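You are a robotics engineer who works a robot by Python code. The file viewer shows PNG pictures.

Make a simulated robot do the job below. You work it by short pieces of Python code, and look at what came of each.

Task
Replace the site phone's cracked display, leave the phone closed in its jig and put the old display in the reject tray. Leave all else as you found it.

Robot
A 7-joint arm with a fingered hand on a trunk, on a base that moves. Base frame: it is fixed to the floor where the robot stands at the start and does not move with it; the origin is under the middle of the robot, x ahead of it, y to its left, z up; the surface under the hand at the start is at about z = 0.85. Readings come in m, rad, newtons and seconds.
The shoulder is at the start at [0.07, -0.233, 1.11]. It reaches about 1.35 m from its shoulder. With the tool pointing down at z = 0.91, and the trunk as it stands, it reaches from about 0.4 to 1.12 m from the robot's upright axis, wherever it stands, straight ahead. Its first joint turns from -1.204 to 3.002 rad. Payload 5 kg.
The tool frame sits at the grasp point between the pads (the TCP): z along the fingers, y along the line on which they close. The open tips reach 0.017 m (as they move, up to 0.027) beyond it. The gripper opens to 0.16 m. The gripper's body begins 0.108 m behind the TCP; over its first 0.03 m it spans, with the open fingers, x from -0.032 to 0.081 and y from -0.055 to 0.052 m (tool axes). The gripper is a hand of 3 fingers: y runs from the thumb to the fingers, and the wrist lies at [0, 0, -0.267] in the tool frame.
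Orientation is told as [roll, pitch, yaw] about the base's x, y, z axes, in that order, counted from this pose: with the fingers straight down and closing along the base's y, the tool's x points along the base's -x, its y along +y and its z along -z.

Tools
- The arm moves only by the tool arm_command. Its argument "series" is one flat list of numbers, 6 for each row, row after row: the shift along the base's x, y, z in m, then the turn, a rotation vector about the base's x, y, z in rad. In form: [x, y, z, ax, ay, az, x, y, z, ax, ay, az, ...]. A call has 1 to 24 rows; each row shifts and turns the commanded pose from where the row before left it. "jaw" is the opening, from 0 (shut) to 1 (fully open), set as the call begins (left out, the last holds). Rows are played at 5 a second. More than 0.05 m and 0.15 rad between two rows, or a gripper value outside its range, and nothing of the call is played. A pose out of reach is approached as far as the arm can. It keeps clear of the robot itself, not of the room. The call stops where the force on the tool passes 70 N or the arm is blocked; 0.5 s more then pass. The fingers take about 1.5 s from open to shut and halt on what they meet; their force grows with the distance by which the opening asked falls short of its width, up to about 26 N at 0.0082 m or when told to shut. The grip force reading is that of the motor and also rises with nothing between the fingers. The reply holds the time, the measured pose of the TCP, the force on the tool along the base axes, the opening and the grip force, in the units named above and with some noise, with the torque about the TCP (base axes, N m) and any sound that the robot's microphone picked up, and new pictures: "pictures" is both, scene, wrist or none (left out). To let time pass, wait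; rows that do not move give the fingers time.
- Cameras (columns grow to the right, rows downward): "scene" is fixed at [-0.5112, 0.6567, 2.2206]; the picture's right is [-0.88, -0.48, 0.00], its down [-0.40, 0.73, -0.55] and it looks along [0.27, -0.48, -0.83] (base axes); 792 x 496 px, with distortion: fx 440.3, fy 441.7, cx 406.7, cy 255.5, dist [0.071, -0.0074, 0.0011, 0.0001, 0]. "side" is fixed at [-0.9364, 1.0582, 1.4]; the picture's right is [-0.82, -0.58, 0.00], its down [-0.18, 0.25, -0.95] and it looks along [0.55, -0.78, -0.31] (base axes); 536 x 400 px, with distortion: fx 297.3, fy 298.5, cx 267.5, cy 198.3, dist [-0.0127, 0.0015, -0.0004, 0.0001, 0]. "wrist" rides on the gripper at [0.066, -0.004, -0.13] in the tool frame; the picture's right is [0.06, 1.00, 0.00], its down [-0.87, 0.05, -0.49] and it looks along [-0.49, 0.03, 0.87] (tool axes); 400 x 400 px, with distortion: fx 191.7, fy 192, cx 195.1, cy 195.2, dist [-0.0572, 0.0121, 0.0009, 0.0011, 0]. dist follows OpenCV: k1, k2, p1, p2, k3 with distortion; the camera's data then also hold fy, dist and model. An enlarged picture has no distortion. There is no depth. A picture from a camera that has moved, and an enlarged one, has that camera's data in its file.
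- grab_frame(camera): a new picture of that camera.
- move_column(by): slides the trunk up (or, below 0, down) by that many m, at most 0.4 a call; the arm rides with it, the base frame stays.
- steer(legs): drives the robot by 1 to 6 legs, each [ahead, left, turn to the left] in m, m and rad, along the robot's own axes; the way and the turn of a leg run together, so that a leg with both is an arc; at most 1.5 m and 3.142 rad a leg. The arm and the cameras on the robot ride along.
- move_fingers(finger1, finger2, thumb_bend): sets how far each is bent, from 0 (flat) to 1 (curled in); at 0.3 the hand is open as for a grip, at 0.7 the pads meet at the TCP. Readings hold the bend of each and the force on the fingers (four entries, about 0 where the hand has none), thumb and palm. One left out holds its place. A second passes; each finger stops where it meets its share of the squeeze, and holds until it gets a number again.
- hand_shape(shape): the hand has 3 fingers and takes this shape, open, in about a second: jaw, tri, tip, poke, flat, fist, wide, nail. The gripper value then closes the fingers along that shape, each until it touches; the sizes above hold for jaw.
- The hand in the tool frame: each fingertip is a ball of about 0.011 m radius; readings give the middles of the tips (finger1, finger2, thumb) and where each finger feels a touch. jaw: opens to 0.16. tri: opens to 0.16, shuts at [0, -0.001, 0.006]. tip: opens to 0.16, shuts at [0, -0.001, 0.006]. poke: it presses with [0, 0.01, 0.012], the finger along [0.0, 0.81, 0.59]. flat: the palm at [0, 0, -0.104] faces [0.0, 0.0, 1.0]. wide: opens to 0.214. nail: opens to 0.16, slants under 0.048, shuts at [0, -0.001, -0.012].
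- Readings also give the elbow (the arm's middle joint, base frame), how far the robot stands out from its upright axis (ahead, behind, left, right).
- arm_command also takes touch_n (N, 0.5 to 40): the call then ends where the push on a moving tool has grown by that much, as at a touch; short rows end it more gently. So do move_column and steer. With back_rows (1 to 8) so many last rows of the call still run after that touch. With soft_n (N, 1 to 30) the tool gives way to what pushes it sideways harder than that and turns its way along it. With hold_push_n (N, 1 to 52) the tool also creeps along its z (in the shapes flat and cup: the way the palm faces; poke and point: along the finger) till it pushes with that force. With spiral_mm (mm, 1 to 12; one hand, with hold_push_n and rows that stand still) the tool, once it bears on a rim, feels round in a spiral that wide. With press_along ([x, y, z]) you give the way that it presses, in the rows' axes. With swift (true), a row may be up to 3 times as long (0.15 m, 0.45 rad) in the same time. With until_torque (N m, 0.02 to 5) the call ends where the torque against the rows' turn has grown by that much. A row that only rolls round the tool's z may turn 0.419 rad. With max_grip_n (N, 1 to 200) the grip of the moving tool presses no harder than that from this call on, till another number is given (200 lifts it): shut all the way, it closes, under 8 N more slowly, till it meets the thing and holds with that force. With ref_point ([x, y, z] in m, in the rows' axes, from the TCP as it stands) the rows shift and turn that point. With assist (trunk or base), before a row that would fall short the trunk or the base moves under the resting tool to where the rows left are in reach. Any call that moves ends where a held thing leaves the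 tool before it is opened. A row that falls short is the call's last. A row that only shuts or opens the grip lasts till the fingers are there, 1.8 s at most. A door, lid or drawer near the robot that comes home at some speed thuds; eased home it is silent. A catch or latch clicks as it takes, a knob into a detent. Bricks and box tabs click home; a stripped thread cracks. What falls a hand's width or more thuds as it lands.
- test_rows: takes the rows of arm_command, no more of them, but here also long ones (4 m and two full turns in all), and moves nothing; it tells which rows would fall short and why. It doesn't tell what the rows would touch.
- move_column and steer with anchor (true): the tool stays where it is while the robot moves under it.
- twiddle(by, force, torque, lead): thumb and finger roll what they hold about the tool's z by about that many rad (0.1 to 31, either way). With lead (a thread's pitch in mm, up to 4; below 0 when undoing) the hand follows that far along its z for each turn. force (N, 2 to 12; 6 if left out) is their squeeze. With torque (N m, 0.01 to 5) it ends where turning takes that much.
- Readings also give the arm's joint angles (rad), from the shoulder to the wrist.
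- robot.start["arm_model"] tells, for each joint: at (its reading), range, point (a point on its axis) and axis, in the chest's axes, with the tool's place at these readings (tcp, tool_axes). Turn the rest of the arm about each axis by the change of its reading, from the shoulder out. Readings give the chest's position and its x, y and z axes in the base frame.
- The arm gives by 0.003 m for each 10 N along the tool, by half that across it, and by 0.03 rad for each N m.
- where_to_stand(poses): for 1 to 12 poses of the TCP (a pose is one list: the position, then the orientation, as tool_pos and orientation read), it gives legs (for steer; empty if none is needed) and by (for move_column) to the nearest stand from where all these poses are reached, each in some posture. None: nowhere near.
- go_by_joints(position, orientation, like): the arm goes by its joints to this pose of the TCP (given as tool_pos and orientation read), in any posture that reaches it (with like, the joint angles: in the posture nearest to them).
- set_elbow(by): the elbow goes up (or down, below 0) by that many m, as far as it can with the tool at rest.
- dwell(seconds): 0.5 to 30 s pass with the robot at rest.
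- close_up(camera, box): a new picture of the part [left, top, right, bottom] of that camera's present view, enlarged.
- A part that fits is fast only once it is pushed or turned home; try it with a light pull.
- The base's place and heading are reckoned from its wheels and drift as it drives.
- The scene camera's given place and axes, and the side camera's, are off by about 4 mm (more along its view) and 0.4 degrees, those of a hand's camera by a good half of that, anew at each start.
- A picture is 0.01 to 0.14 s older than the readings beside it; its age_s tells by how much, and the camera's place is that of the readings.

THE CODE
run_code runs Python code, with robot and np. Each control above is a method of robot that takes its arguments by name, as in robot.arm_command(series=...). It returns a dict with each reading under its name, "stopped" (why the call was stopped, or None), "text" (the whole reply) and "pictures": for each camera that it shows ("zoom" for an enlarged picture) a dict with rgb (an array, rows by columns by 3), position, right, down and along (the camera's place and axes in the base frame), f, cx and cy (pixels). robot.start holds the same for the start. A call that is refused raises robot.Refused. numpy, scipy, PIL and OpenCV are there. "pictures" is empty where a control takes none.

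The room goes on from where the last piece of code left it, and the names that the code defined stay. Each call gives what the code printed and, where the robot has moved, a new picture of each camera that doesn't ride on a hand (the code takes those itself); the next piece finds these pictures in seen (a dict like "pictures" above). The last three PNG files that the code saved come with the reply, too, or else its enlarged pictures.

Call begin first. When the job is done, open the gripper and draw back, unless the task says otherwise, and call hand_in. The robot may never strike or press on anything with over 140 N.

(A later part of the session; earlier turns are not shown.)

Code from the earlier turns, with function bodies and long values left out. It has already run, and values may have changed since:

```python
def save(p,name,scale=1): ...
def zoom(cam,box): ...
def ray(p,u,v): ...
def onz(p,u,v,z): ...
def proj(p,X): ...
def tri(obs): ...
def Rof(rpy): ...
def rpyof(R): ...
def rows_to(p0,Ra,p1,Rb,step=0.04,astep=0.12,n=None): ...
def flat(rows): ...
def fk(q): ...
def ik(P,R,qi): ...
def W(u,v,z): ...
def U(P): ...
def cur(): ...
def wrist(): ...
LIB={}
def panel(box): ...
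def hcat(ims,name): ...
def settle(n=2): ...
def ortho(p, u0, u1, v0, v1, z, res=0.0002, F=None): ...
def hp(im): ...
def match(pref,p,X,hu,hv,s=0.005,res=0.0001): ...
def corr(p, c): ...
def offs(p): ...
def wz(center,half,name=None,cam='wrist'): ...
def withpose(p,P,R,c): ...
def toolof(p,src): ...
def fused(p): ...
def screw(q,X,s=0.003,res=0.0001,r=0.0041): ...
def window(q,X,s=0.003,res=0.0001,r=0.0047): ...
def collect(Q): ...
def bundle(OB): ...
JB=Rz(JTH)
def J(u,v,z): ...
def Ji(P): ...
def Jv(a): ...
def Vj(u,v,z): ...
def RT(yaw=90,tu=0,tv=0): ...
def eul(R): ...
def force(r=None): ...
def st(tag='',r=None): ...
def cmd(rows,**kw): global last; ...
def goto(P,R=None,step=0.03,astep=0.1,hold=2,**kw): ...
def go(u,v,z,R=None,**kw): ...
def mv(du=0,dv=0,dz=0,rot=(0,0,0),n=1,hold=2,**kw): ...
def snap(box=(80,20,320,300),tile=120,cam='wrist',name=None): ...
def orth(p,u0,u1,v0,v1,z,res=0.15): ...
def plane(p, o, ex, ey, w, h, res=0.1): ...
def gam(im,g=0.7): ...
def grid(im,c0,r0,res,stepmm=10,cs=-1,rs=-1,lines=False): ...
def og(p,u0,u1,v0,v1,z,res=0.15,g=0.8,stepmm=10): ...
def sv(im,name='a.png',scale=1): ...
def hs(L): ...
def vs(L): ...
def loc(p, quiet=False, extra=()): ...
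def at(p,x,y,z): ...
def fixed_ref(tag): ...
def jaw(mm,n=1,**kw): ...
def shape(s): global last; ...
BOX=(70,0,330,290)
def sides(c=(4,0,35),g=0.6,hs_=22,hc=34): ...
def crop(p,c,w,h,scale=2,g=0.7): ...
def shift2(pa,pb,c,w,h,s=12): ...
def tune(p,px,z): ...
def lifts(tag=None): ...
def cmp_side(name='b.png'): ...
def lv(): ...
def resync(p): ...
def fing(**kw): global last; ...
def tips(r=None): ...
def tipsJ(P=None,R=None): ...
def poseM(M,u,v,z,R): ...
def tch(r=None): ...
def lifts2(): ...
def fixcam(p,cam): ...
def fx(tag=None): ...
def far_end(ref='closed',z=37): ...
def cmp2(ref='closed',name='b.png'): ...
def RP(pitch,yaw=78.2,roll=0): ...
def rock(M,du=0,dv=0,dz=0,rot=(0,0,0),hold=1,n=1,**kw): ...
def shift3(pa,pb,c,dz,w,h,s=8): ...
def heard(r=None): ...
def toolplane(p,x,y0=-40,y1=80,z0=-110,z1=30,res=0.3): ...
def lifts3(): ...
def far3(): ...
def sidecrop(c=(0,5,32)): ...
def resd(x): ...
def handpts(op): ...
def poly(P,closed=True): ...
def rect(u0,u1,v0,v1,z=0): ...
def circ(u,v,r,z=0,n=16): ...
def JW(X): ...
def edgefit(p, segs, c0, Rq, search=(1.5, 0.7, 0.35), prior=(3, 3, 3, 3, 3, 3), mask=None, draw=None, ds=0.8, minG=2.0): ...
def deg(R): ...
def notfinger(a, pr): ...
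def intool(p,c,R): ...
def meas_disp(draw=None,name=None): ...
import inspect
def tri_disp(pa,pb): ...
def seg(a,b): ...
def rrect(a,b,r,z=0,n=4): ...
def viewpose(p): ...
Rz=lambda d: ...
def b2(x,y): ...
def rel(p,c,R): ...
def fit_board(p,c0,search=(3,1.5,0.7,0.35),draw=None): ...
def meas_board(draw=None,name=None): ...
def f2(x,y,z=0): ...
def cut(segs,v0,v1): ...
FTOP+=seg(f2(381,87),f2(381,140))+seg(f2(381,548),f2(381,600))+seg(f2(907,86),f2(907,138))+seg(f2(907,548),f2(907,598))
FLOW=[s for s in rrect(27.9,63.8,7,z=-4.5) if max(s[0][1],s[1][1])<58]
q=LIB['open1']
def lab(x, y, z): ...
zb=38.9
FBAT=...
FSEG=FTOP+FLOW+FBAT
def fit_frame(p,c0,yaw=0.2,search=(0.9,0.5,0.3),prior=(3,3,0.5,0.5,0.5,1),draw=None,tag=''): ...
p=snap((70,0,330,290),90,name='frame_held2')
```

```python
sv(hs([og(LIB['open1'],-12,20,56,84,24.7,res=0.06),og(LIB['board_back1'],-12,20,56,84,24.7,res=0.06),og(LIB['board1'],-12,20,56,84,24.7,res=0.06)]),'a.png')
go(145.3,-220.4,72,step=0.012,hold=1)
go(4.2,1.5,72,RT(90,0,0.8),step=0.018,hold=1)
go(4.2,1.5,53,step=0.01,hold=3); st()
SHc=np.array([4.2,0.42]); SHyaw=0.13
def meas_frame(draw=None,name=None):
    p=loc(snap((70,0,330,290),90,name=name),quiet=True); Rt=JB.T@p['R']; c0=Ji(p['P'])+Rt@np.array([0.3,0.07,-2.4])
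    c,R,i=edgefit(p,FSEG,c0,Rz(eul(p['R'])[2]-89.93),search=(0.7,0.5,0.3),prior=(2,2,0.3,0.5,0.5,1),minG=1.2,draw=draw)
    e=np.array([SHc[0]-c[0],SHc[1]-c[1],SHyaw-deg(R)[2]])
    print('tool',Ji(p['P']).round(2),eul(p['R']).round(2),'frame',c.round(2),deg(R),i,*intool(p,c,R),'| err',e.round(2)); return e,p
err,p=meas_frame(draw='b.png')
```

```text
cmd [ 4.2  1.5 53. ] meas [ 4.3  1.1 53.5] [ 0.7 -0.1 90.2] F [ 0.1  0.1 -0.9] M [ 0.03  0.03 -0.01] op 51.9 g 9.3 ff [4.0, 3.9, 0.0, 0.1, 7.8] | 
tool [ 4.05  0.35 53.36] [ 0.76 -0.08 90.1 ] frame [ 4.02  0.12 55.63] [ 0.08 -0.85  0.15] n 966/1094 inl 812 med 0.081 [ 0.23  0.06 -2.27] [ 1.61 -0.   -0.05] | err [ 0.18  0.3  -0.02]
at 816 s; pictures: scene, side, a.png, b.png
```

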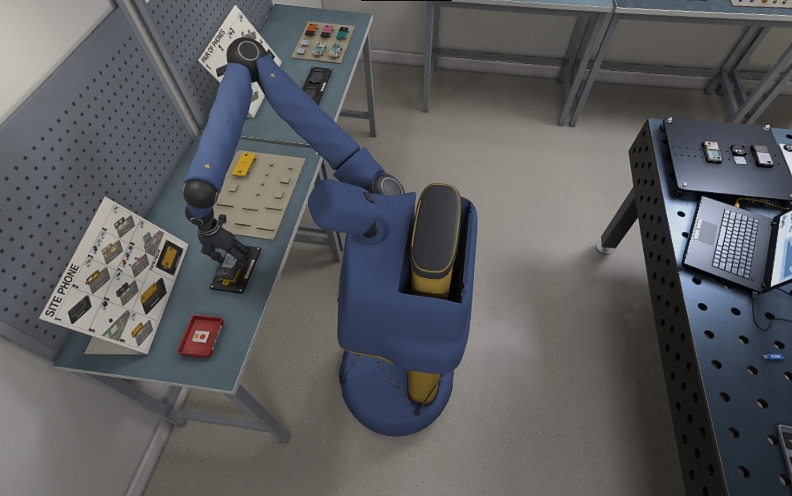

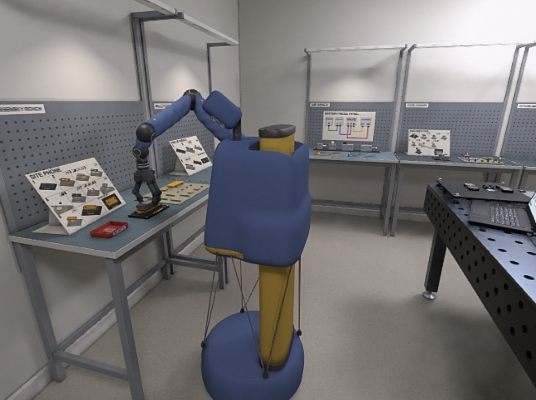

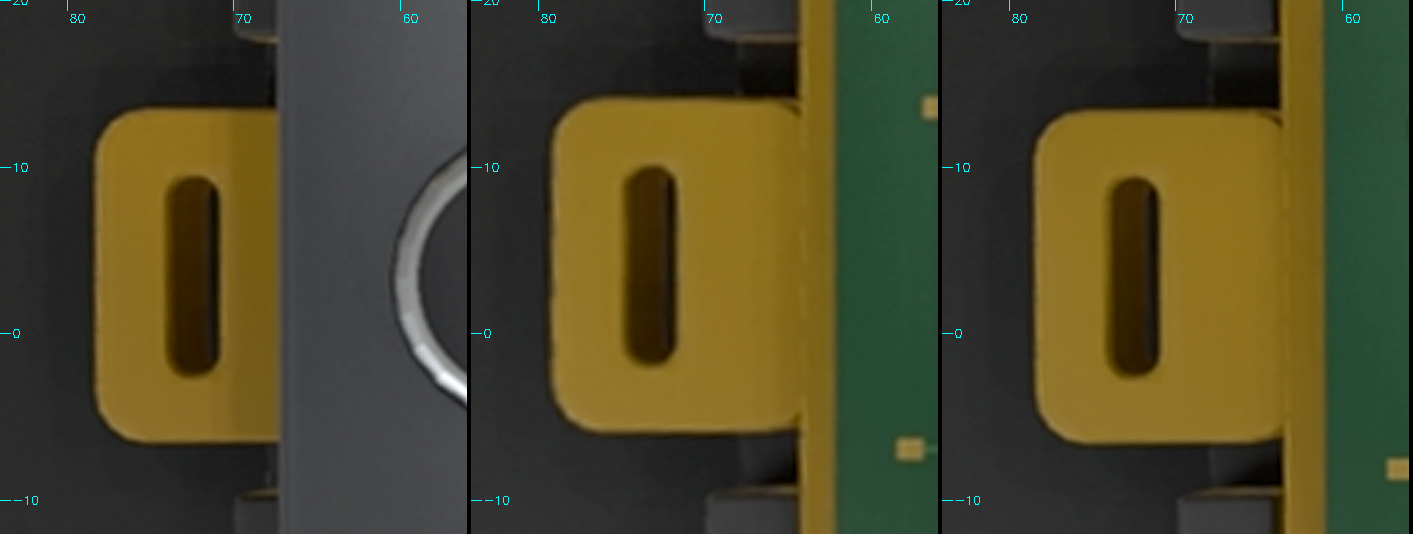

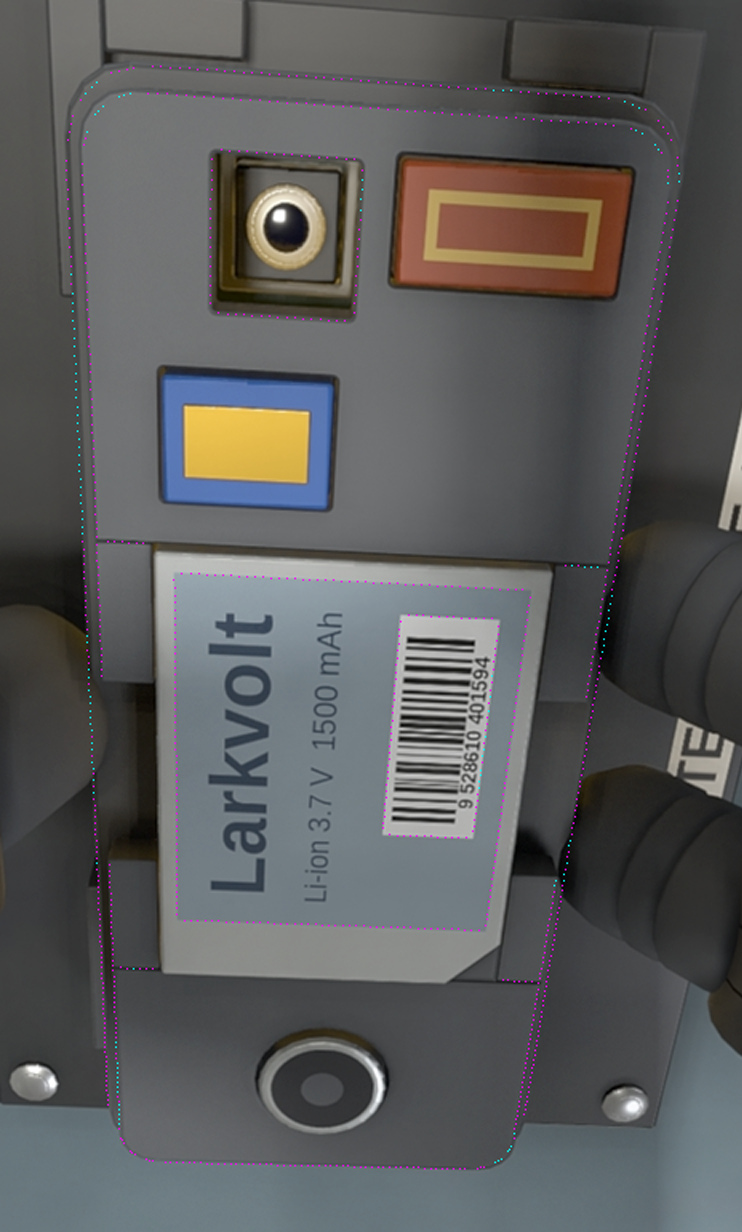

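```python
SHc=np.array([4.25,0.48]); SHyaw=0.12
mv(0.2,0.3,-5,n=2,hold=1)
mv(0,0,-6,n=6,hold=2,touch_n=1.2); st()
err,p=meas_frame(draw='b.png')
```

```text
cmd [ 4.4  1.8 42. ] meas [ 4.1  1.2 42.4] [ 0.7 -0.1 90.2] F [-0.2  0.2 -0.9] M [-0.04  0.01  0.  ] op 51.9 g 9.3 ff [3.9, 3.9, 0.0, 0.1, 7.8] | 
tool [ 4.22  0.86 42.38] [ 0.73 -0.06 90.11] frame [ 4.19  0.62 44.65] [ 0.1  -0.69  0.16] n 960/1094 inl 788 med 0.077 [ 0.24  0.05 -2.27] [ 1.42 -0.04 -0.06] | err [ 0.06 -0.14 -0.04]
at 818 s; pictures: scene, side, b.png
```

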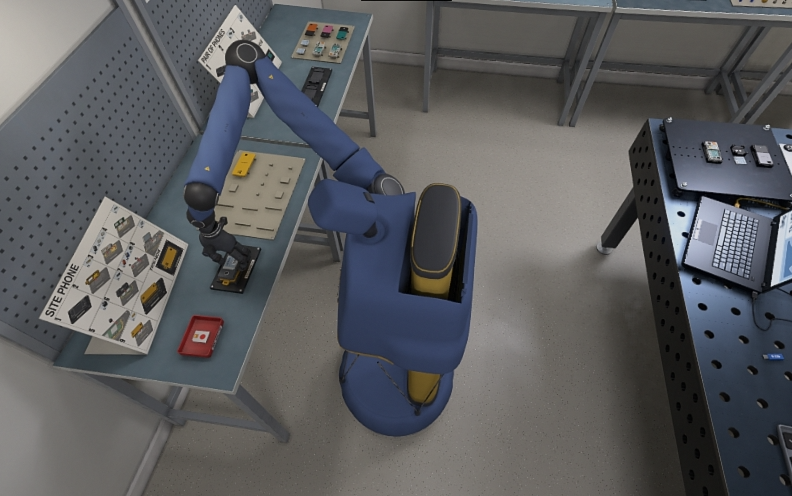

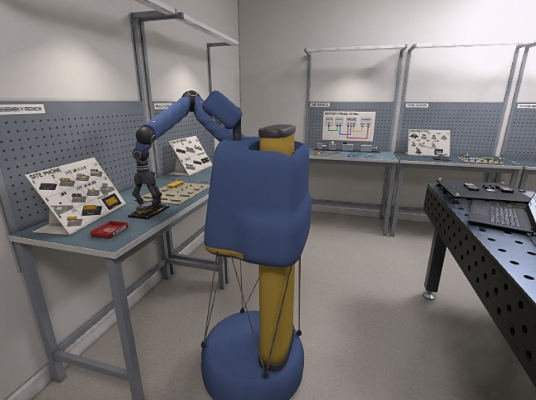

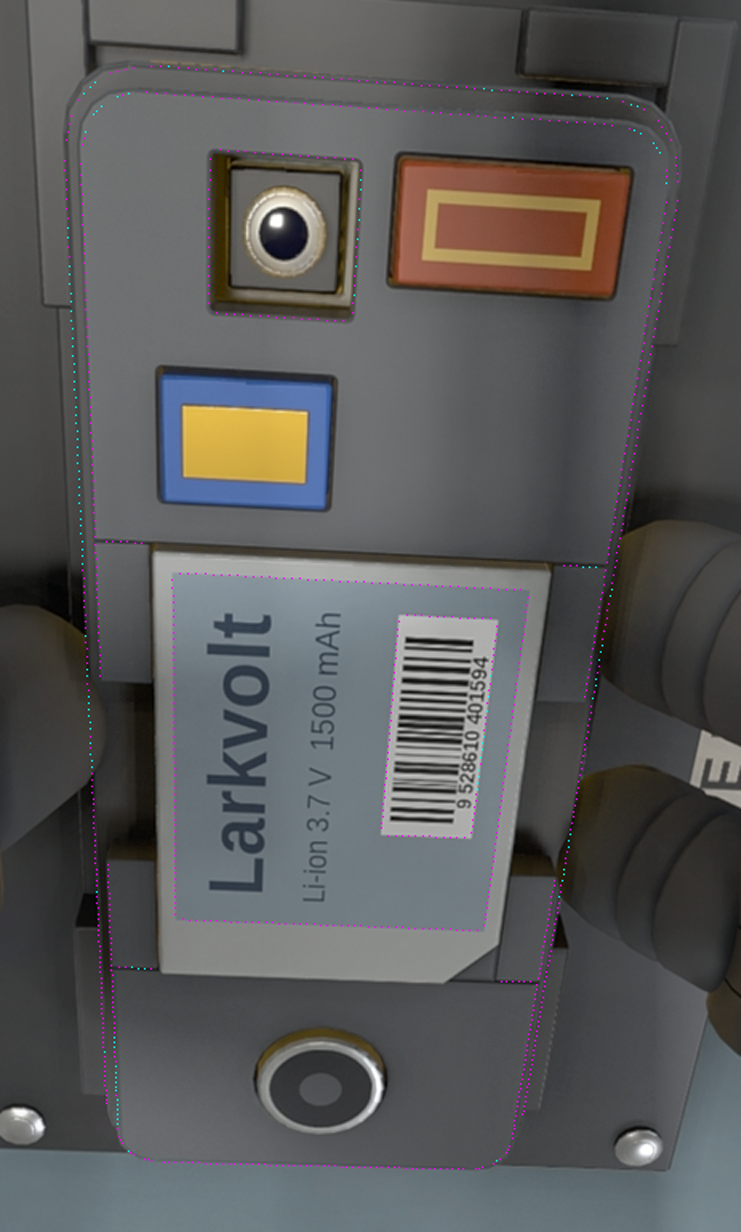

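```python
mv(0,-0.1,-8.5,n=12,hold=2,touch_n=1.5); st()
err,p=meas_frame(draw='b.png')
```

```text
cmd [ 4.8  1.1 34.6] meas [ 4.8  1.1 34.6] [ 0.8 -0.2 90.2] F [-0.6 -0.4  0.5] M [-0.02  0.01  0.  ] op 51.9 g 8.8 ff [3.9, 3.8, 0.1, 0.0, 7.8] | stopped in row 13: the force on the tool changed by as much as was asked; the commanded pose now lies on the row's line, as far along as the tool got
tool [ 4.52  0.59 34.84] [ 0.79 -0.12 90.1 ] frame [ 4.48  0.37 37.22] [ 0.08 -0.46  0.16] n 969/1094 inl 803 med 0.078 [ 0.22  0.07 -2.38] [ 1.24  0.04 -0.06] | err [-0.23  0.11 -0.04]
at 821 s; pictures: scene, side, b.png
```

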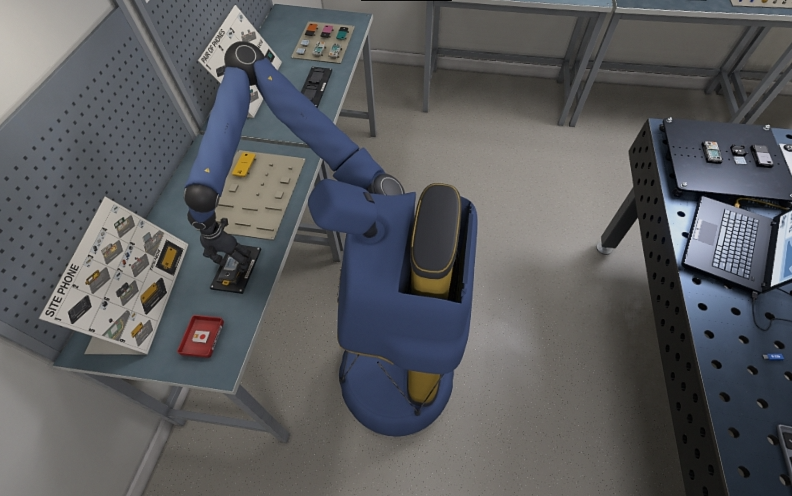

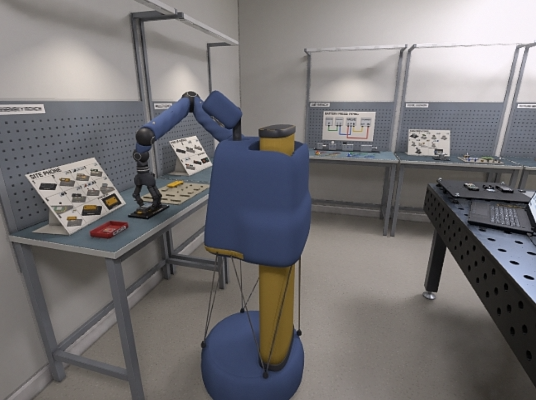

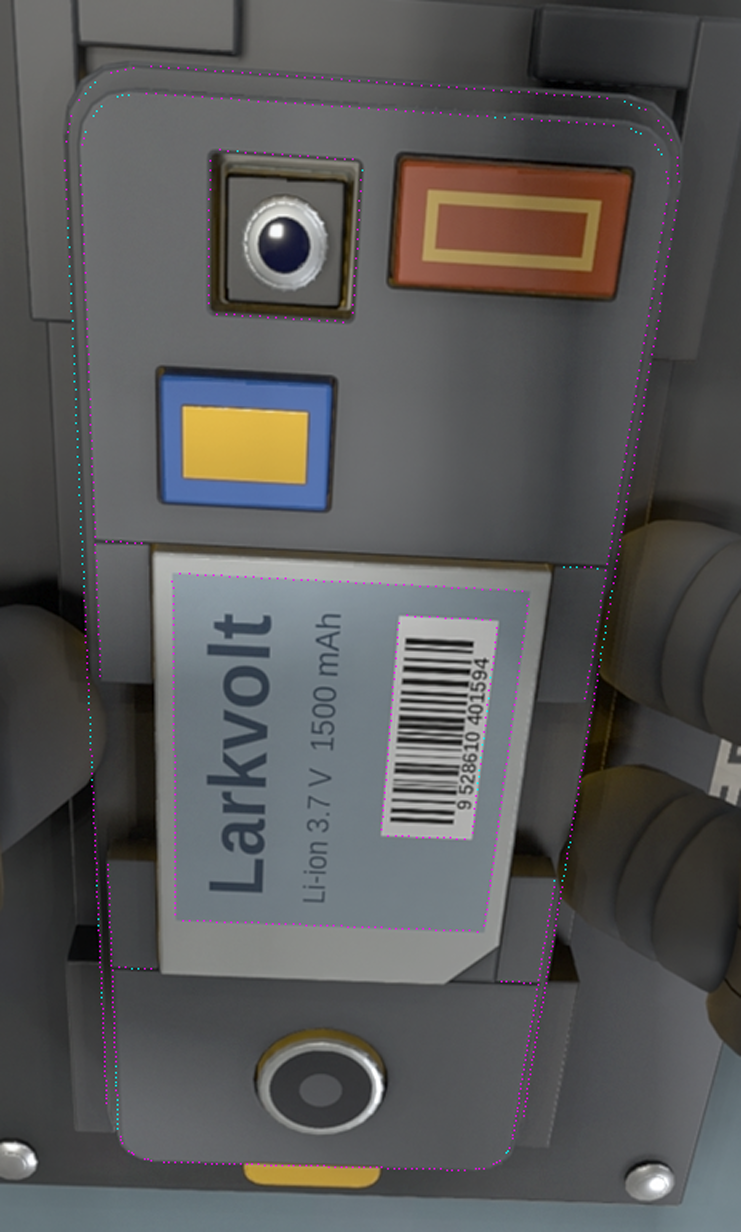

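```python
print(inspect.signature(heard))
for i in range(4):
    mv(-0.1 if i==0 else 0,0,-0.6,hold=2); st(str(i)); F=force()
    if F[2]>5: break
err,p=meas_frame()
sv(sidecrop(),'a.png')
```

```text
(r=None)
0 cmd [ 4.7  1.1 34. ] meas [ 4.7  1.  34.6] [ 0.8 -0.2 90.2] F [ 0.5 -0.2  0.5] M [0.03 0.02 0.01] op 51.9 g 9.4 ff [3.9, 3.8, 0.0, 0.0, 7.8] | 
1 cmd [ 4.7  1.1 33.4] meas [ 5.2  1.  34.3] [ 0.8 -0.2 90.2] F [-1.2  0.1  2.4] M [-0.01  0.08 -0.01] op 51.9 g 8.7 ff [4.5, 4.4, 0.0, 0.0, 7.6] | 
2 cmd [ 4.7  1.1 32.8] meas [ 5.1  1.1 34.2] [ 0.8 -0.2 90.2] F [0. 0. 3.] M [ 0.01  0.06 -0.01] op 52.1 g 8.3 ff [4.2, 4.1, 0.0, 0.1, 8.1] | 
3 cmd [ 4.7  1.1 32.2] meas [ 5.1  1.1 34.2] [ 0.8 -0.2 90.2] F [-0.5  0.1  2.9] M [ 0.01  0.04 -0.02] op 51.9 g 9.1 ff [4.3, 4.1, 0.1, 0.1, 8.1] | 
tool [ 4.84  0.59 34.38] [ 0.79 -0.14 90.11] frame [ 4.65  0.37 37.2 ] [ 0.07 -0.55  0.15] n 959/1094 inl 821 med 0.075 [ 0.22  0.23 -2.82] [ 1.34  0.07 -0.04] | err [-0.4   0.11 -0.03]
at 824 s; pictures: scene, side, a.png
```

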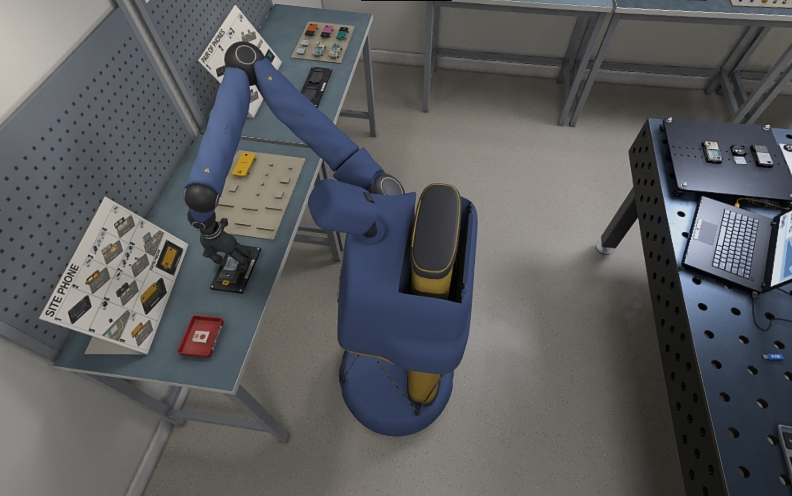

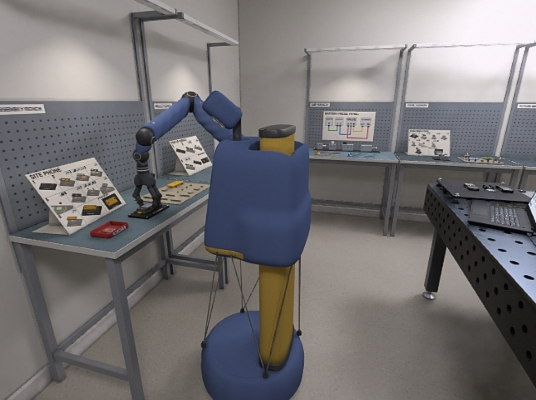

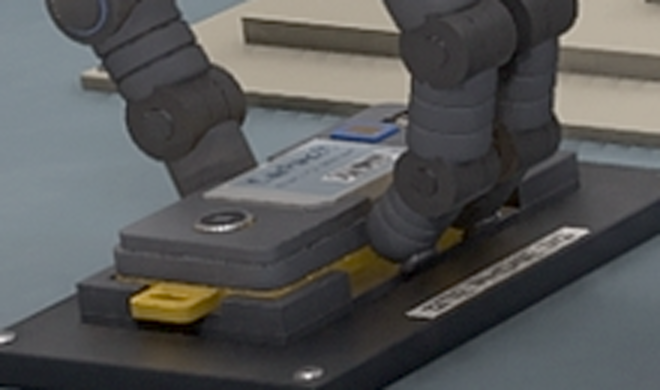

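```python
mv(0,0,1.8,hold=2); st()
jaw(60,3); jaw(74,3); st('open')
mv(0,0,40,n=4,hold=1)
go(1.8,4.5,75,RT(-4,0.8,0)); jaw(50,4)
go(1.8,4.5,60,hold=3); st()
p=loc(snap((50,0,350,300),100,name='frame_press0')); print(tipsJ(p['P'],p['R']))
c,R=fit_frame(p,(4.4,0.4,37.3),draw='b.png')
sv(gam(p['rgb'],0.7),'a.png',0.8)
```

```text
cmd [ 4.7  1.1 34. ] meas [ 5.3 -0.8 34.2] [ 0.8 -0.2 90.2] F [-0.2  0.1  1.1] M [0.04 0.04 0.02] op 51.9 g 8.9 ff [4.0, 3.8, 0.0, 0.1, 7.9] | 
open cmd [ 4.7  1.1 34. ] meas [ 5.1 -0.8 34. ] [ 0.7 -0.1 90.2] F [-0.   0.1  0.2] M [-0.   -0.01 -0.01] op 73.3 g 0.1 ff [0.0, 0.1, 0.0, 0.1, 0.0] | 
 cmd [ 1.8  4.5 60. ] meas [ 1.   3.1 60.9] [ 0.5  0.3 -4. ] F [-0.2 -0.  -0. ] M [ 0.01  0.03 -0.01] op 51.7 g 0.1 ff [0.0, 0.0, 0.1, 0.1, 0.1] | 
loc [3, 4, 7, 8] rms mm 0.09 tool [ 1.7   3.19 61.15] [ 0.6   0.22 -4.03] cmd [ 1.8  4.5 60. ] [ 0.8   0.06 -4.  ]
[[-10.65    40.2131  55.5841]
 [ 18.7838  38.2384  55.4704]
 [ -1.3318 -33.8361  56.1654]]
 frame [ 4.92  0.25 37.35] [-0.19 -0.3   0.31] n 753/1094 inl 511 med 0.117 in tool [-3.51 -2.96 23.76] [  0.48   0.8  -94.34] tool [ 1.7   3.19 61.15]
at 836 s; pictures: scene, side, b.png, a.png
```

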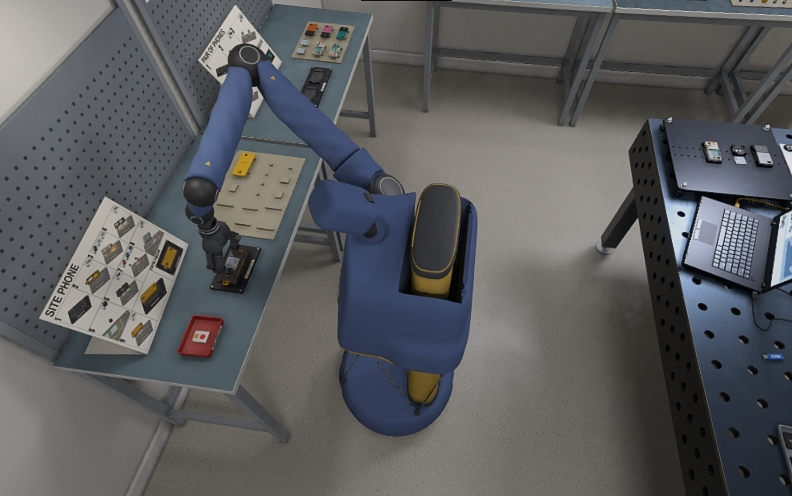

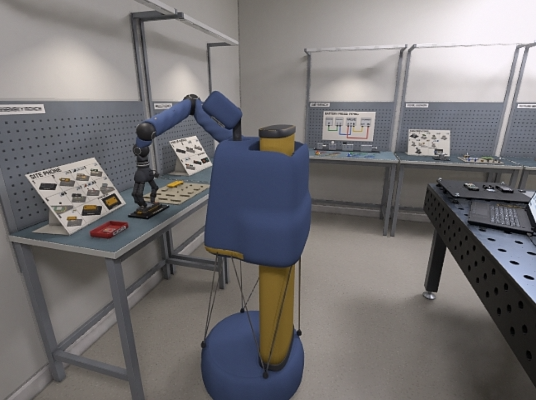

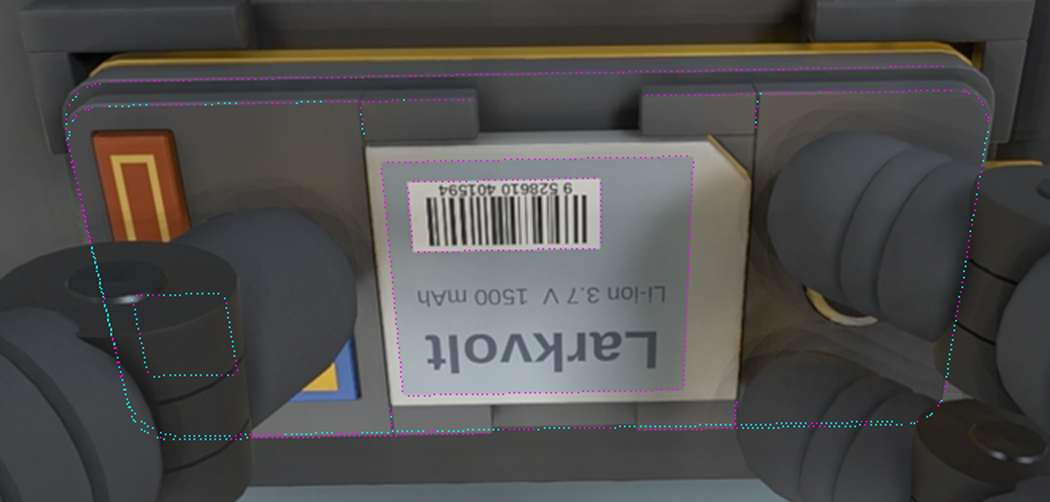

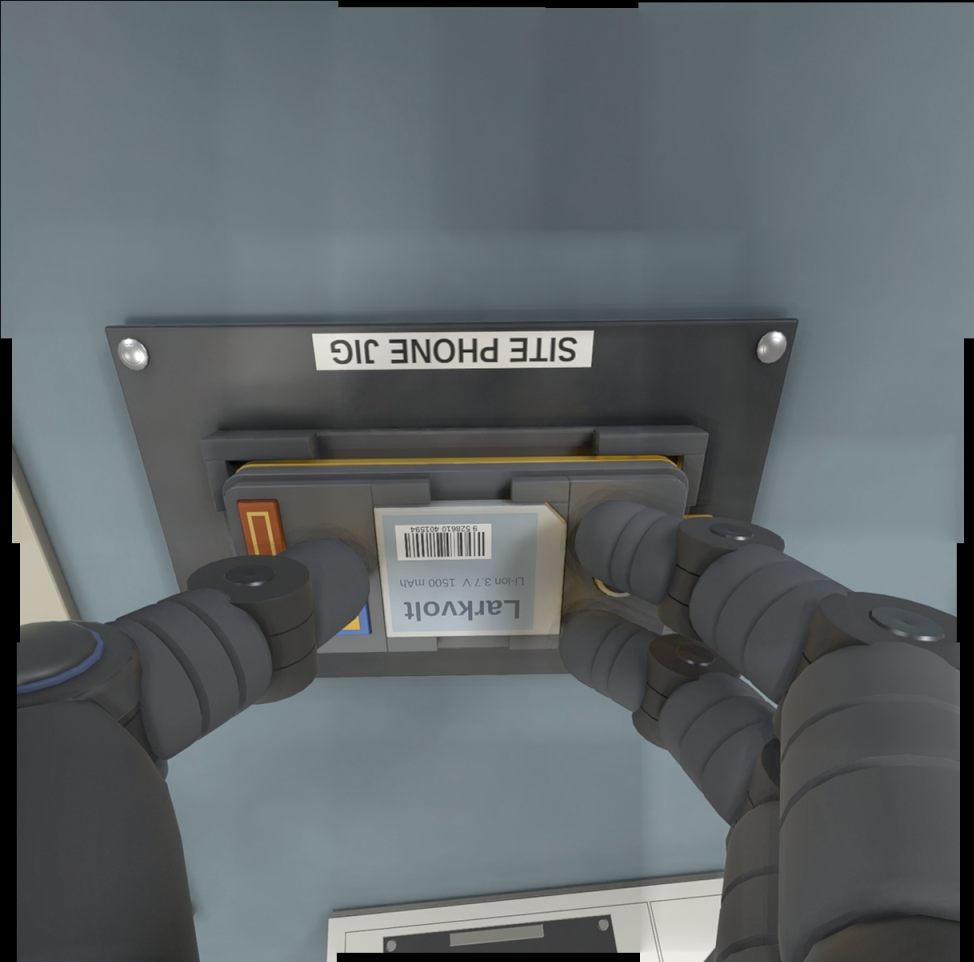

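```python
mv(0.3,0.5,-4,hold=1)
for i in range(16):
    r=mv(0,0,-1,hold=2); st(str(i)); F=force()
    if heard() or F[2]>25: break
print(heard())
p=loc(snap((50,0,350,300),100)); print(tipsJ(p['P'],p['R']))
c,R=fit_frame(p,(4.9,0.3,37.3),draw='b.png')
```

```text
0 cmd [ 2.1  5.  55. ] meas [ 2.1  4.  56.5] [ 0.5  0.3 -4. ] F [0.1 0.2 0.8] M [ 0.   -0.02  0.01] op 51.8 g 0.1 ff [0.0, 0.0, 0.0, 0.0, 0.0] | 
1 cmd [ 2.1  5.  54. ] meas [ 1.8  3.3 55.5] [ 0.4  0.3 -4. ] F [ 0.1 -0.4  2.5] M [-0.08  0.04  0.02] op 45.8 g 0.1 ff [0.0, 0.0, 0.0, 0.0, 1.7] | 
2 cmd [ 2.1  5.  53. ] meas [ 0.8  4.7 56.3] [ 0.3  0.2 -4.1] F [-0.1  1.1  5.5] M [-0.18 -0.   -0.01] op 50.2 g 0.1 ff [0.4, 0.4, 0.0, 0.0, 5.1] | heard: snap
['heard: snap']
loc [3, 4, 7, 8] rms mm 0.09 tool [ 1.49  4.1  56.17] [ 0.44  0.2  -4.02] cmd [ 2.1  5.  53. ] [ 0.8   0.06 -4.  ]
[[-10.348   41.2719  49.7991]
 [ 18.6622  37.5219  50.2826]
 [ -0.5772 -32.2061  50.8844]]
 frame [ 4.81  0.17 37.05] [-0.7  -1.41  0.06] n 745/1094 inl 516 med 0.133 in tool [-3.65 -3.83 19.08] [  1.58   1.16 -94.07] tool [ 1.49  4.1  56.17]
at 839 s; pictures: scene, side, b.png
```

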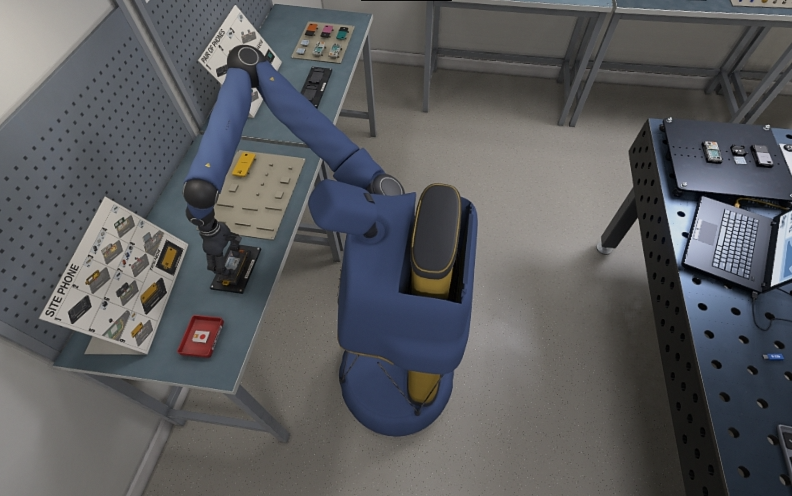

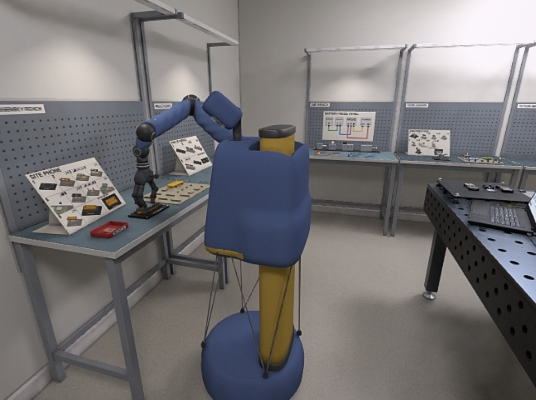

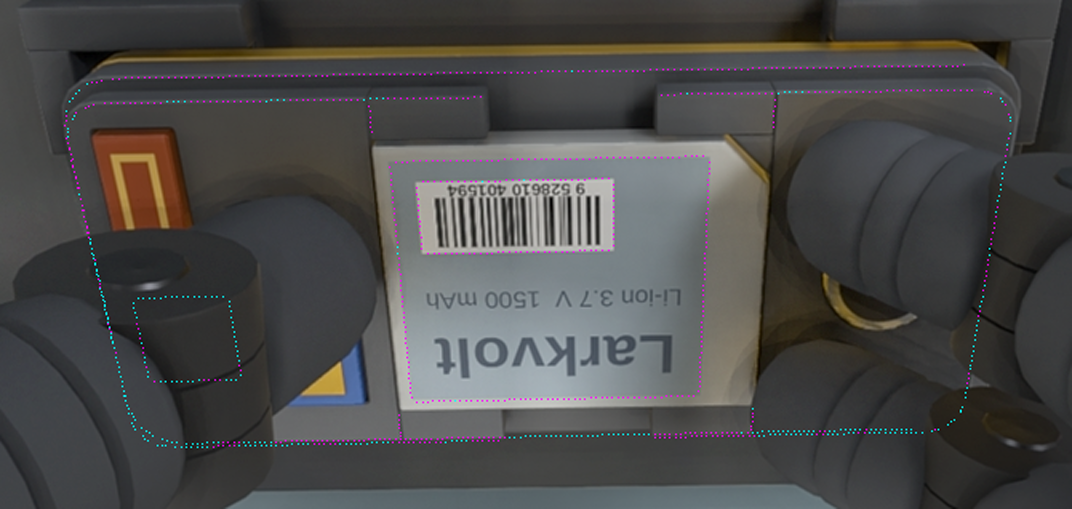

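```python
for i in range(5):
    r=mv(0,0,-1,rot=(-0.35,0,0),hold=2); st(str(i)); F=force()
    if F[2]>12: break
mv(0,0,8,n=4,hold=1); mv(0,0,25,n=2,hold=1); jaw(109,5)
ref=LIB['open1']; goto(ref['P'],ref['R']); p1=loc(snap(BOX,90,name='frame_back1'))
ref=LIB['open_side']; goto(ref['P'],ref['R'],hold=3); p2=loc(snap((60,0,340,300),90,name='frame_back_side'))
for q in (p1,p2,LIB['open1'],LIB['open_side']): fit_frame(q,(4.2,0,37.3))
sv(vs([og(p1,-30,38,-68,82,37.3,res=0.13),og(LIB['open1'],-30,38,-68,82,37.3,res=0.13)]),'a.png')
sv(vs([og(p2,-45,36,-68,82,37.3,res=0.13),og(LIB['open_side'],-45,36,-68,82,37.3,res=0.13)]),'b.png')
```

```text
0 cmd [ 2.1  5.  52. ] meas [ 1.2  5.  56.3] [ 0.3  0.3 -4.1] F [-1.3  1.2  8.4] M [-0.16 -0.02 -0.05] op 50.6 g 0.0 ff [0.0, 2.9, 0.0, 0.1, 6.2] | 
1 cmd [ 2.1  5.  51. ] meas [ 1.2  4.6 56.2] [ 0.1  0.2 -4.1] F [-2.3 -0.1 11.3] M [-0.08 -0.02 -0.04] op 50.4 g 0.0 ff [0.6, 5.1, 0.1, 0.0, 5.4] | 
2 cmd [ 2.1  5.  50. ] meas [ 1.1  5.  56.1] [-0.1 -0.1 -4. ] F [-0.6 -0.4 14.1] M [ 0.14 -0.03 -0.01] op 50.4 g 0.1 ff [3.4, 6.2, 0.1, 0.0, 4.3] | 
loc [3, 4, 5, 7] rms mm 0.03 tool [ 4.34 48.41 75.63] [-0.01 -0.03 90.13] cmd [ 3.34 49.96 73.97] [ 0.01  0.08 90.21]
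loc [3, 4, 5, 6] rms mm 0.06 tool [ 9.35 -2.36 85.84] [ -0.18 -34.71   0.22] cmd [ 8.84  0.09 83.97] [ -0.04 -34.87   0.2 ]
 frame [ 4.65  0.31 37.37] [ 0.12 -0.15  0.33] n 950/1094 inl 837 med 0.071 in tool [48.12 -0.19 38.24] [ 0.14 -0.09 -0.2 ] tool [ 4.34 48.41 75.63]
 frame [ 3.93  0.26 38.14] [-0.06 -0.23  0.26] n 892/1094 inl 690 med 0.090 in tool [31.6   2.75 36.13] [-34.47  -0.15 -90.07] tool [ 9.35 -2.36 85.84]
 frame [ 3.74 -0.37 37.34] [ 0.17 -0.13  0.25] n 973/1094 inl 833 med 0.061 in tool [50.28 -0.22 36.7 ] [ 0.14 -0.25 -0.05] tool [ 3.34 49.96 73.97]
 frame [ 3.19 -0.35 38.02] [-0.17 -0.28  0.12] n 903/1094 inl 718 med 0.093 in tool [30.91 -0.4  34.47] [-34.59   0.15 -90.03] tool [ 8.84  0.09 83.97]
at 854 s; pictures: scene, side, a.png, b.png
```

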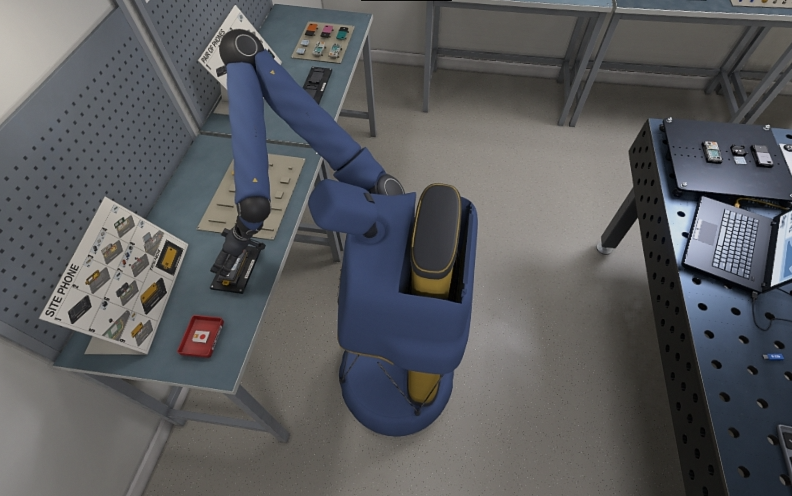

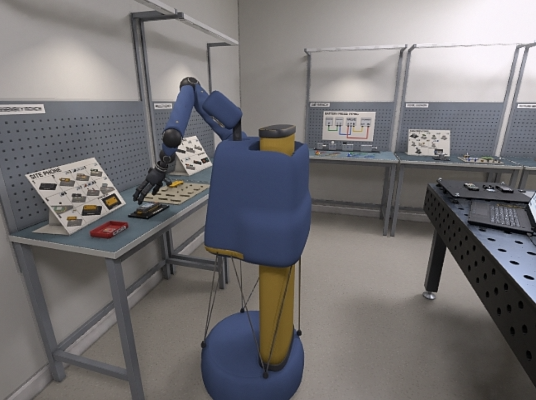

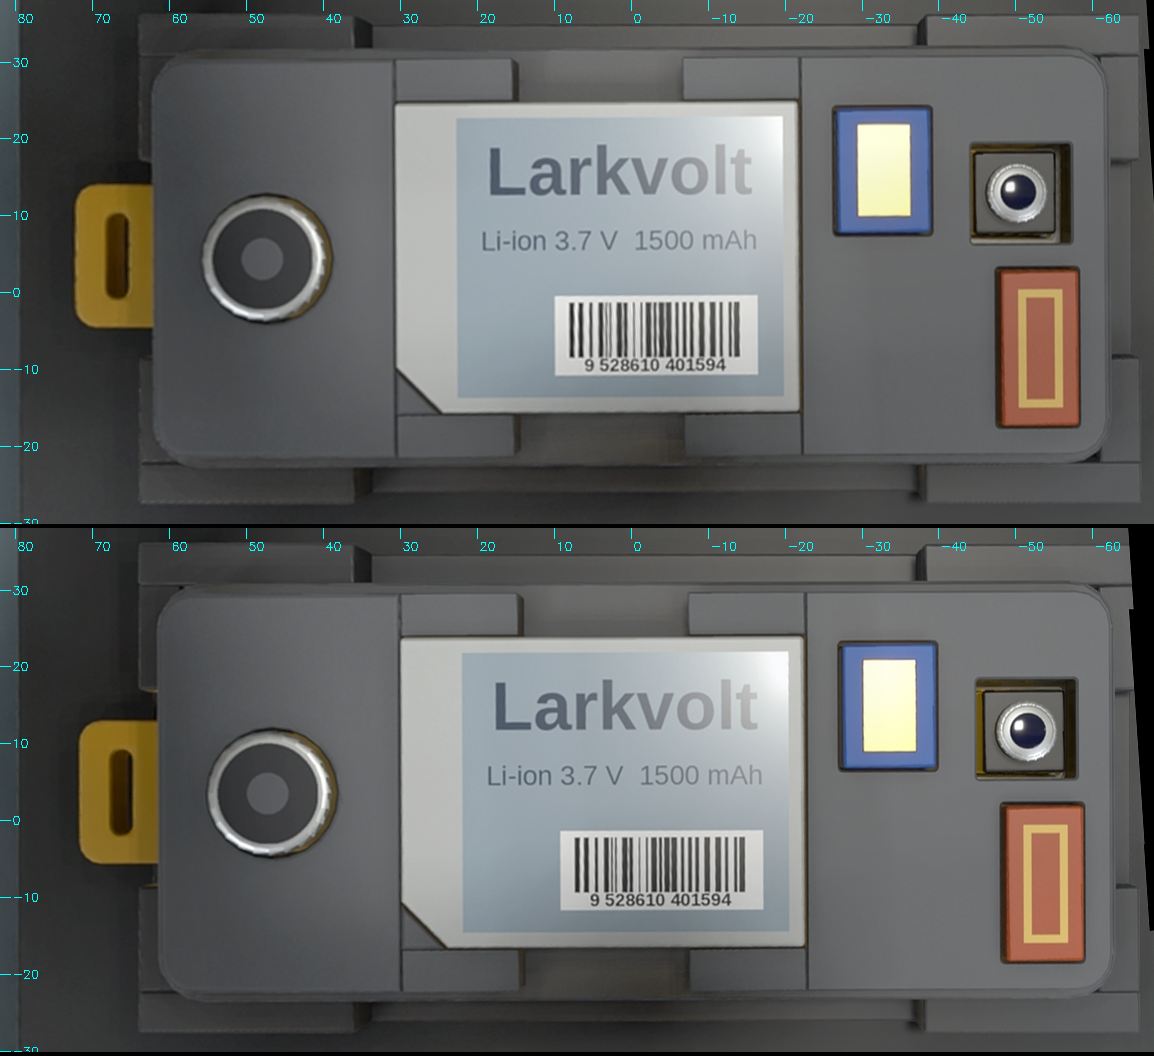

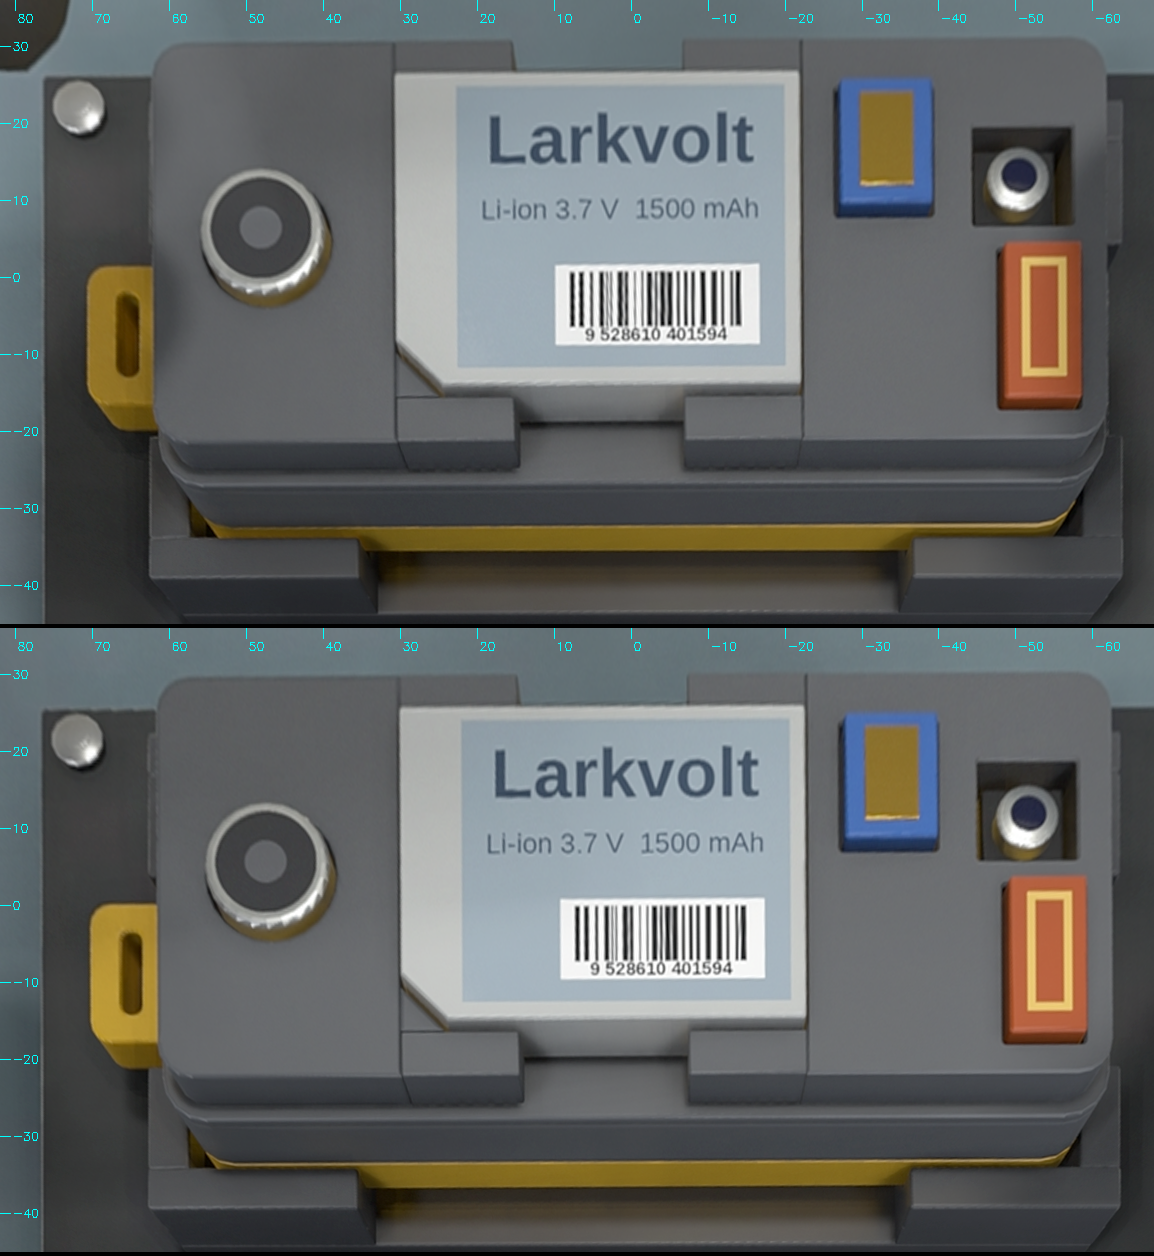

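```python
for k in ['cov_pre','cov_grip','cov_lift1','cover_rest','side0','tab1','tab2','end_m','side_far','m0','m1']:
    q=LIB[k]
    try: print(k, Ji(q['P']).round(1), eul(q['R']).round(1), q['op'], q['rgb'].shape)
    except Exception as e: print(k,'-',q['rgb'].shape)
sv(og(LIB['cov_pre'],-30,38,-68,82,41.3,res=0.11),'a.png')
sv(hs([gam(LIB['cov_grip']['rgb'],0.7),gam(LIB['cover_rest']['rgb'],0.7)]),'b.png',0.75)
```

```text
cov_pre [ 3.4 -0.8 43.9] [ 0.1  0.2 90.1] 0.072 (1055, 966, 3)
cov_grip [ 4.3 -0.7 43.3] [ 0.1  0.2 90.1] 0.0523 (1055, 966, 3)
cov_lift1 [ 3.5 -0.4 47.2] [ 0.1  0.2 90.1] 0.0523 (1055, 966, 3)
cover_rest [ 145.  -479.8   89.9] [ 0.   0.1 89.9] 0.0744 (803, 882, 3)
side0 [10.5 -1.4 85.2] [ -0.1 -34.9   0.3] 0.1601 (720, 1195, 3)
tab1 [  4.9 119.8  90.1] [-0.   0.2 90.3] 0.1195 (1064, 978, 3)
tab2 [ 3.7 70.  84.6] [  0.1 -29.8   0.1] 0.1195 (965, 1183, 3)
end_m [  4.1 -11.1  84.5] [  0.  -35.1  90.1] 0.1598 (1097, 1020, 3)
side_far [20.6 -0.5 94.7] [  -0.3  -25.1 -179.7] 0.1598 (800, 1204, 3)
m0 - (400, 400, 3)
m1 - (400, 400, 3)
at 854 s; pictures: a.png, b.png
```

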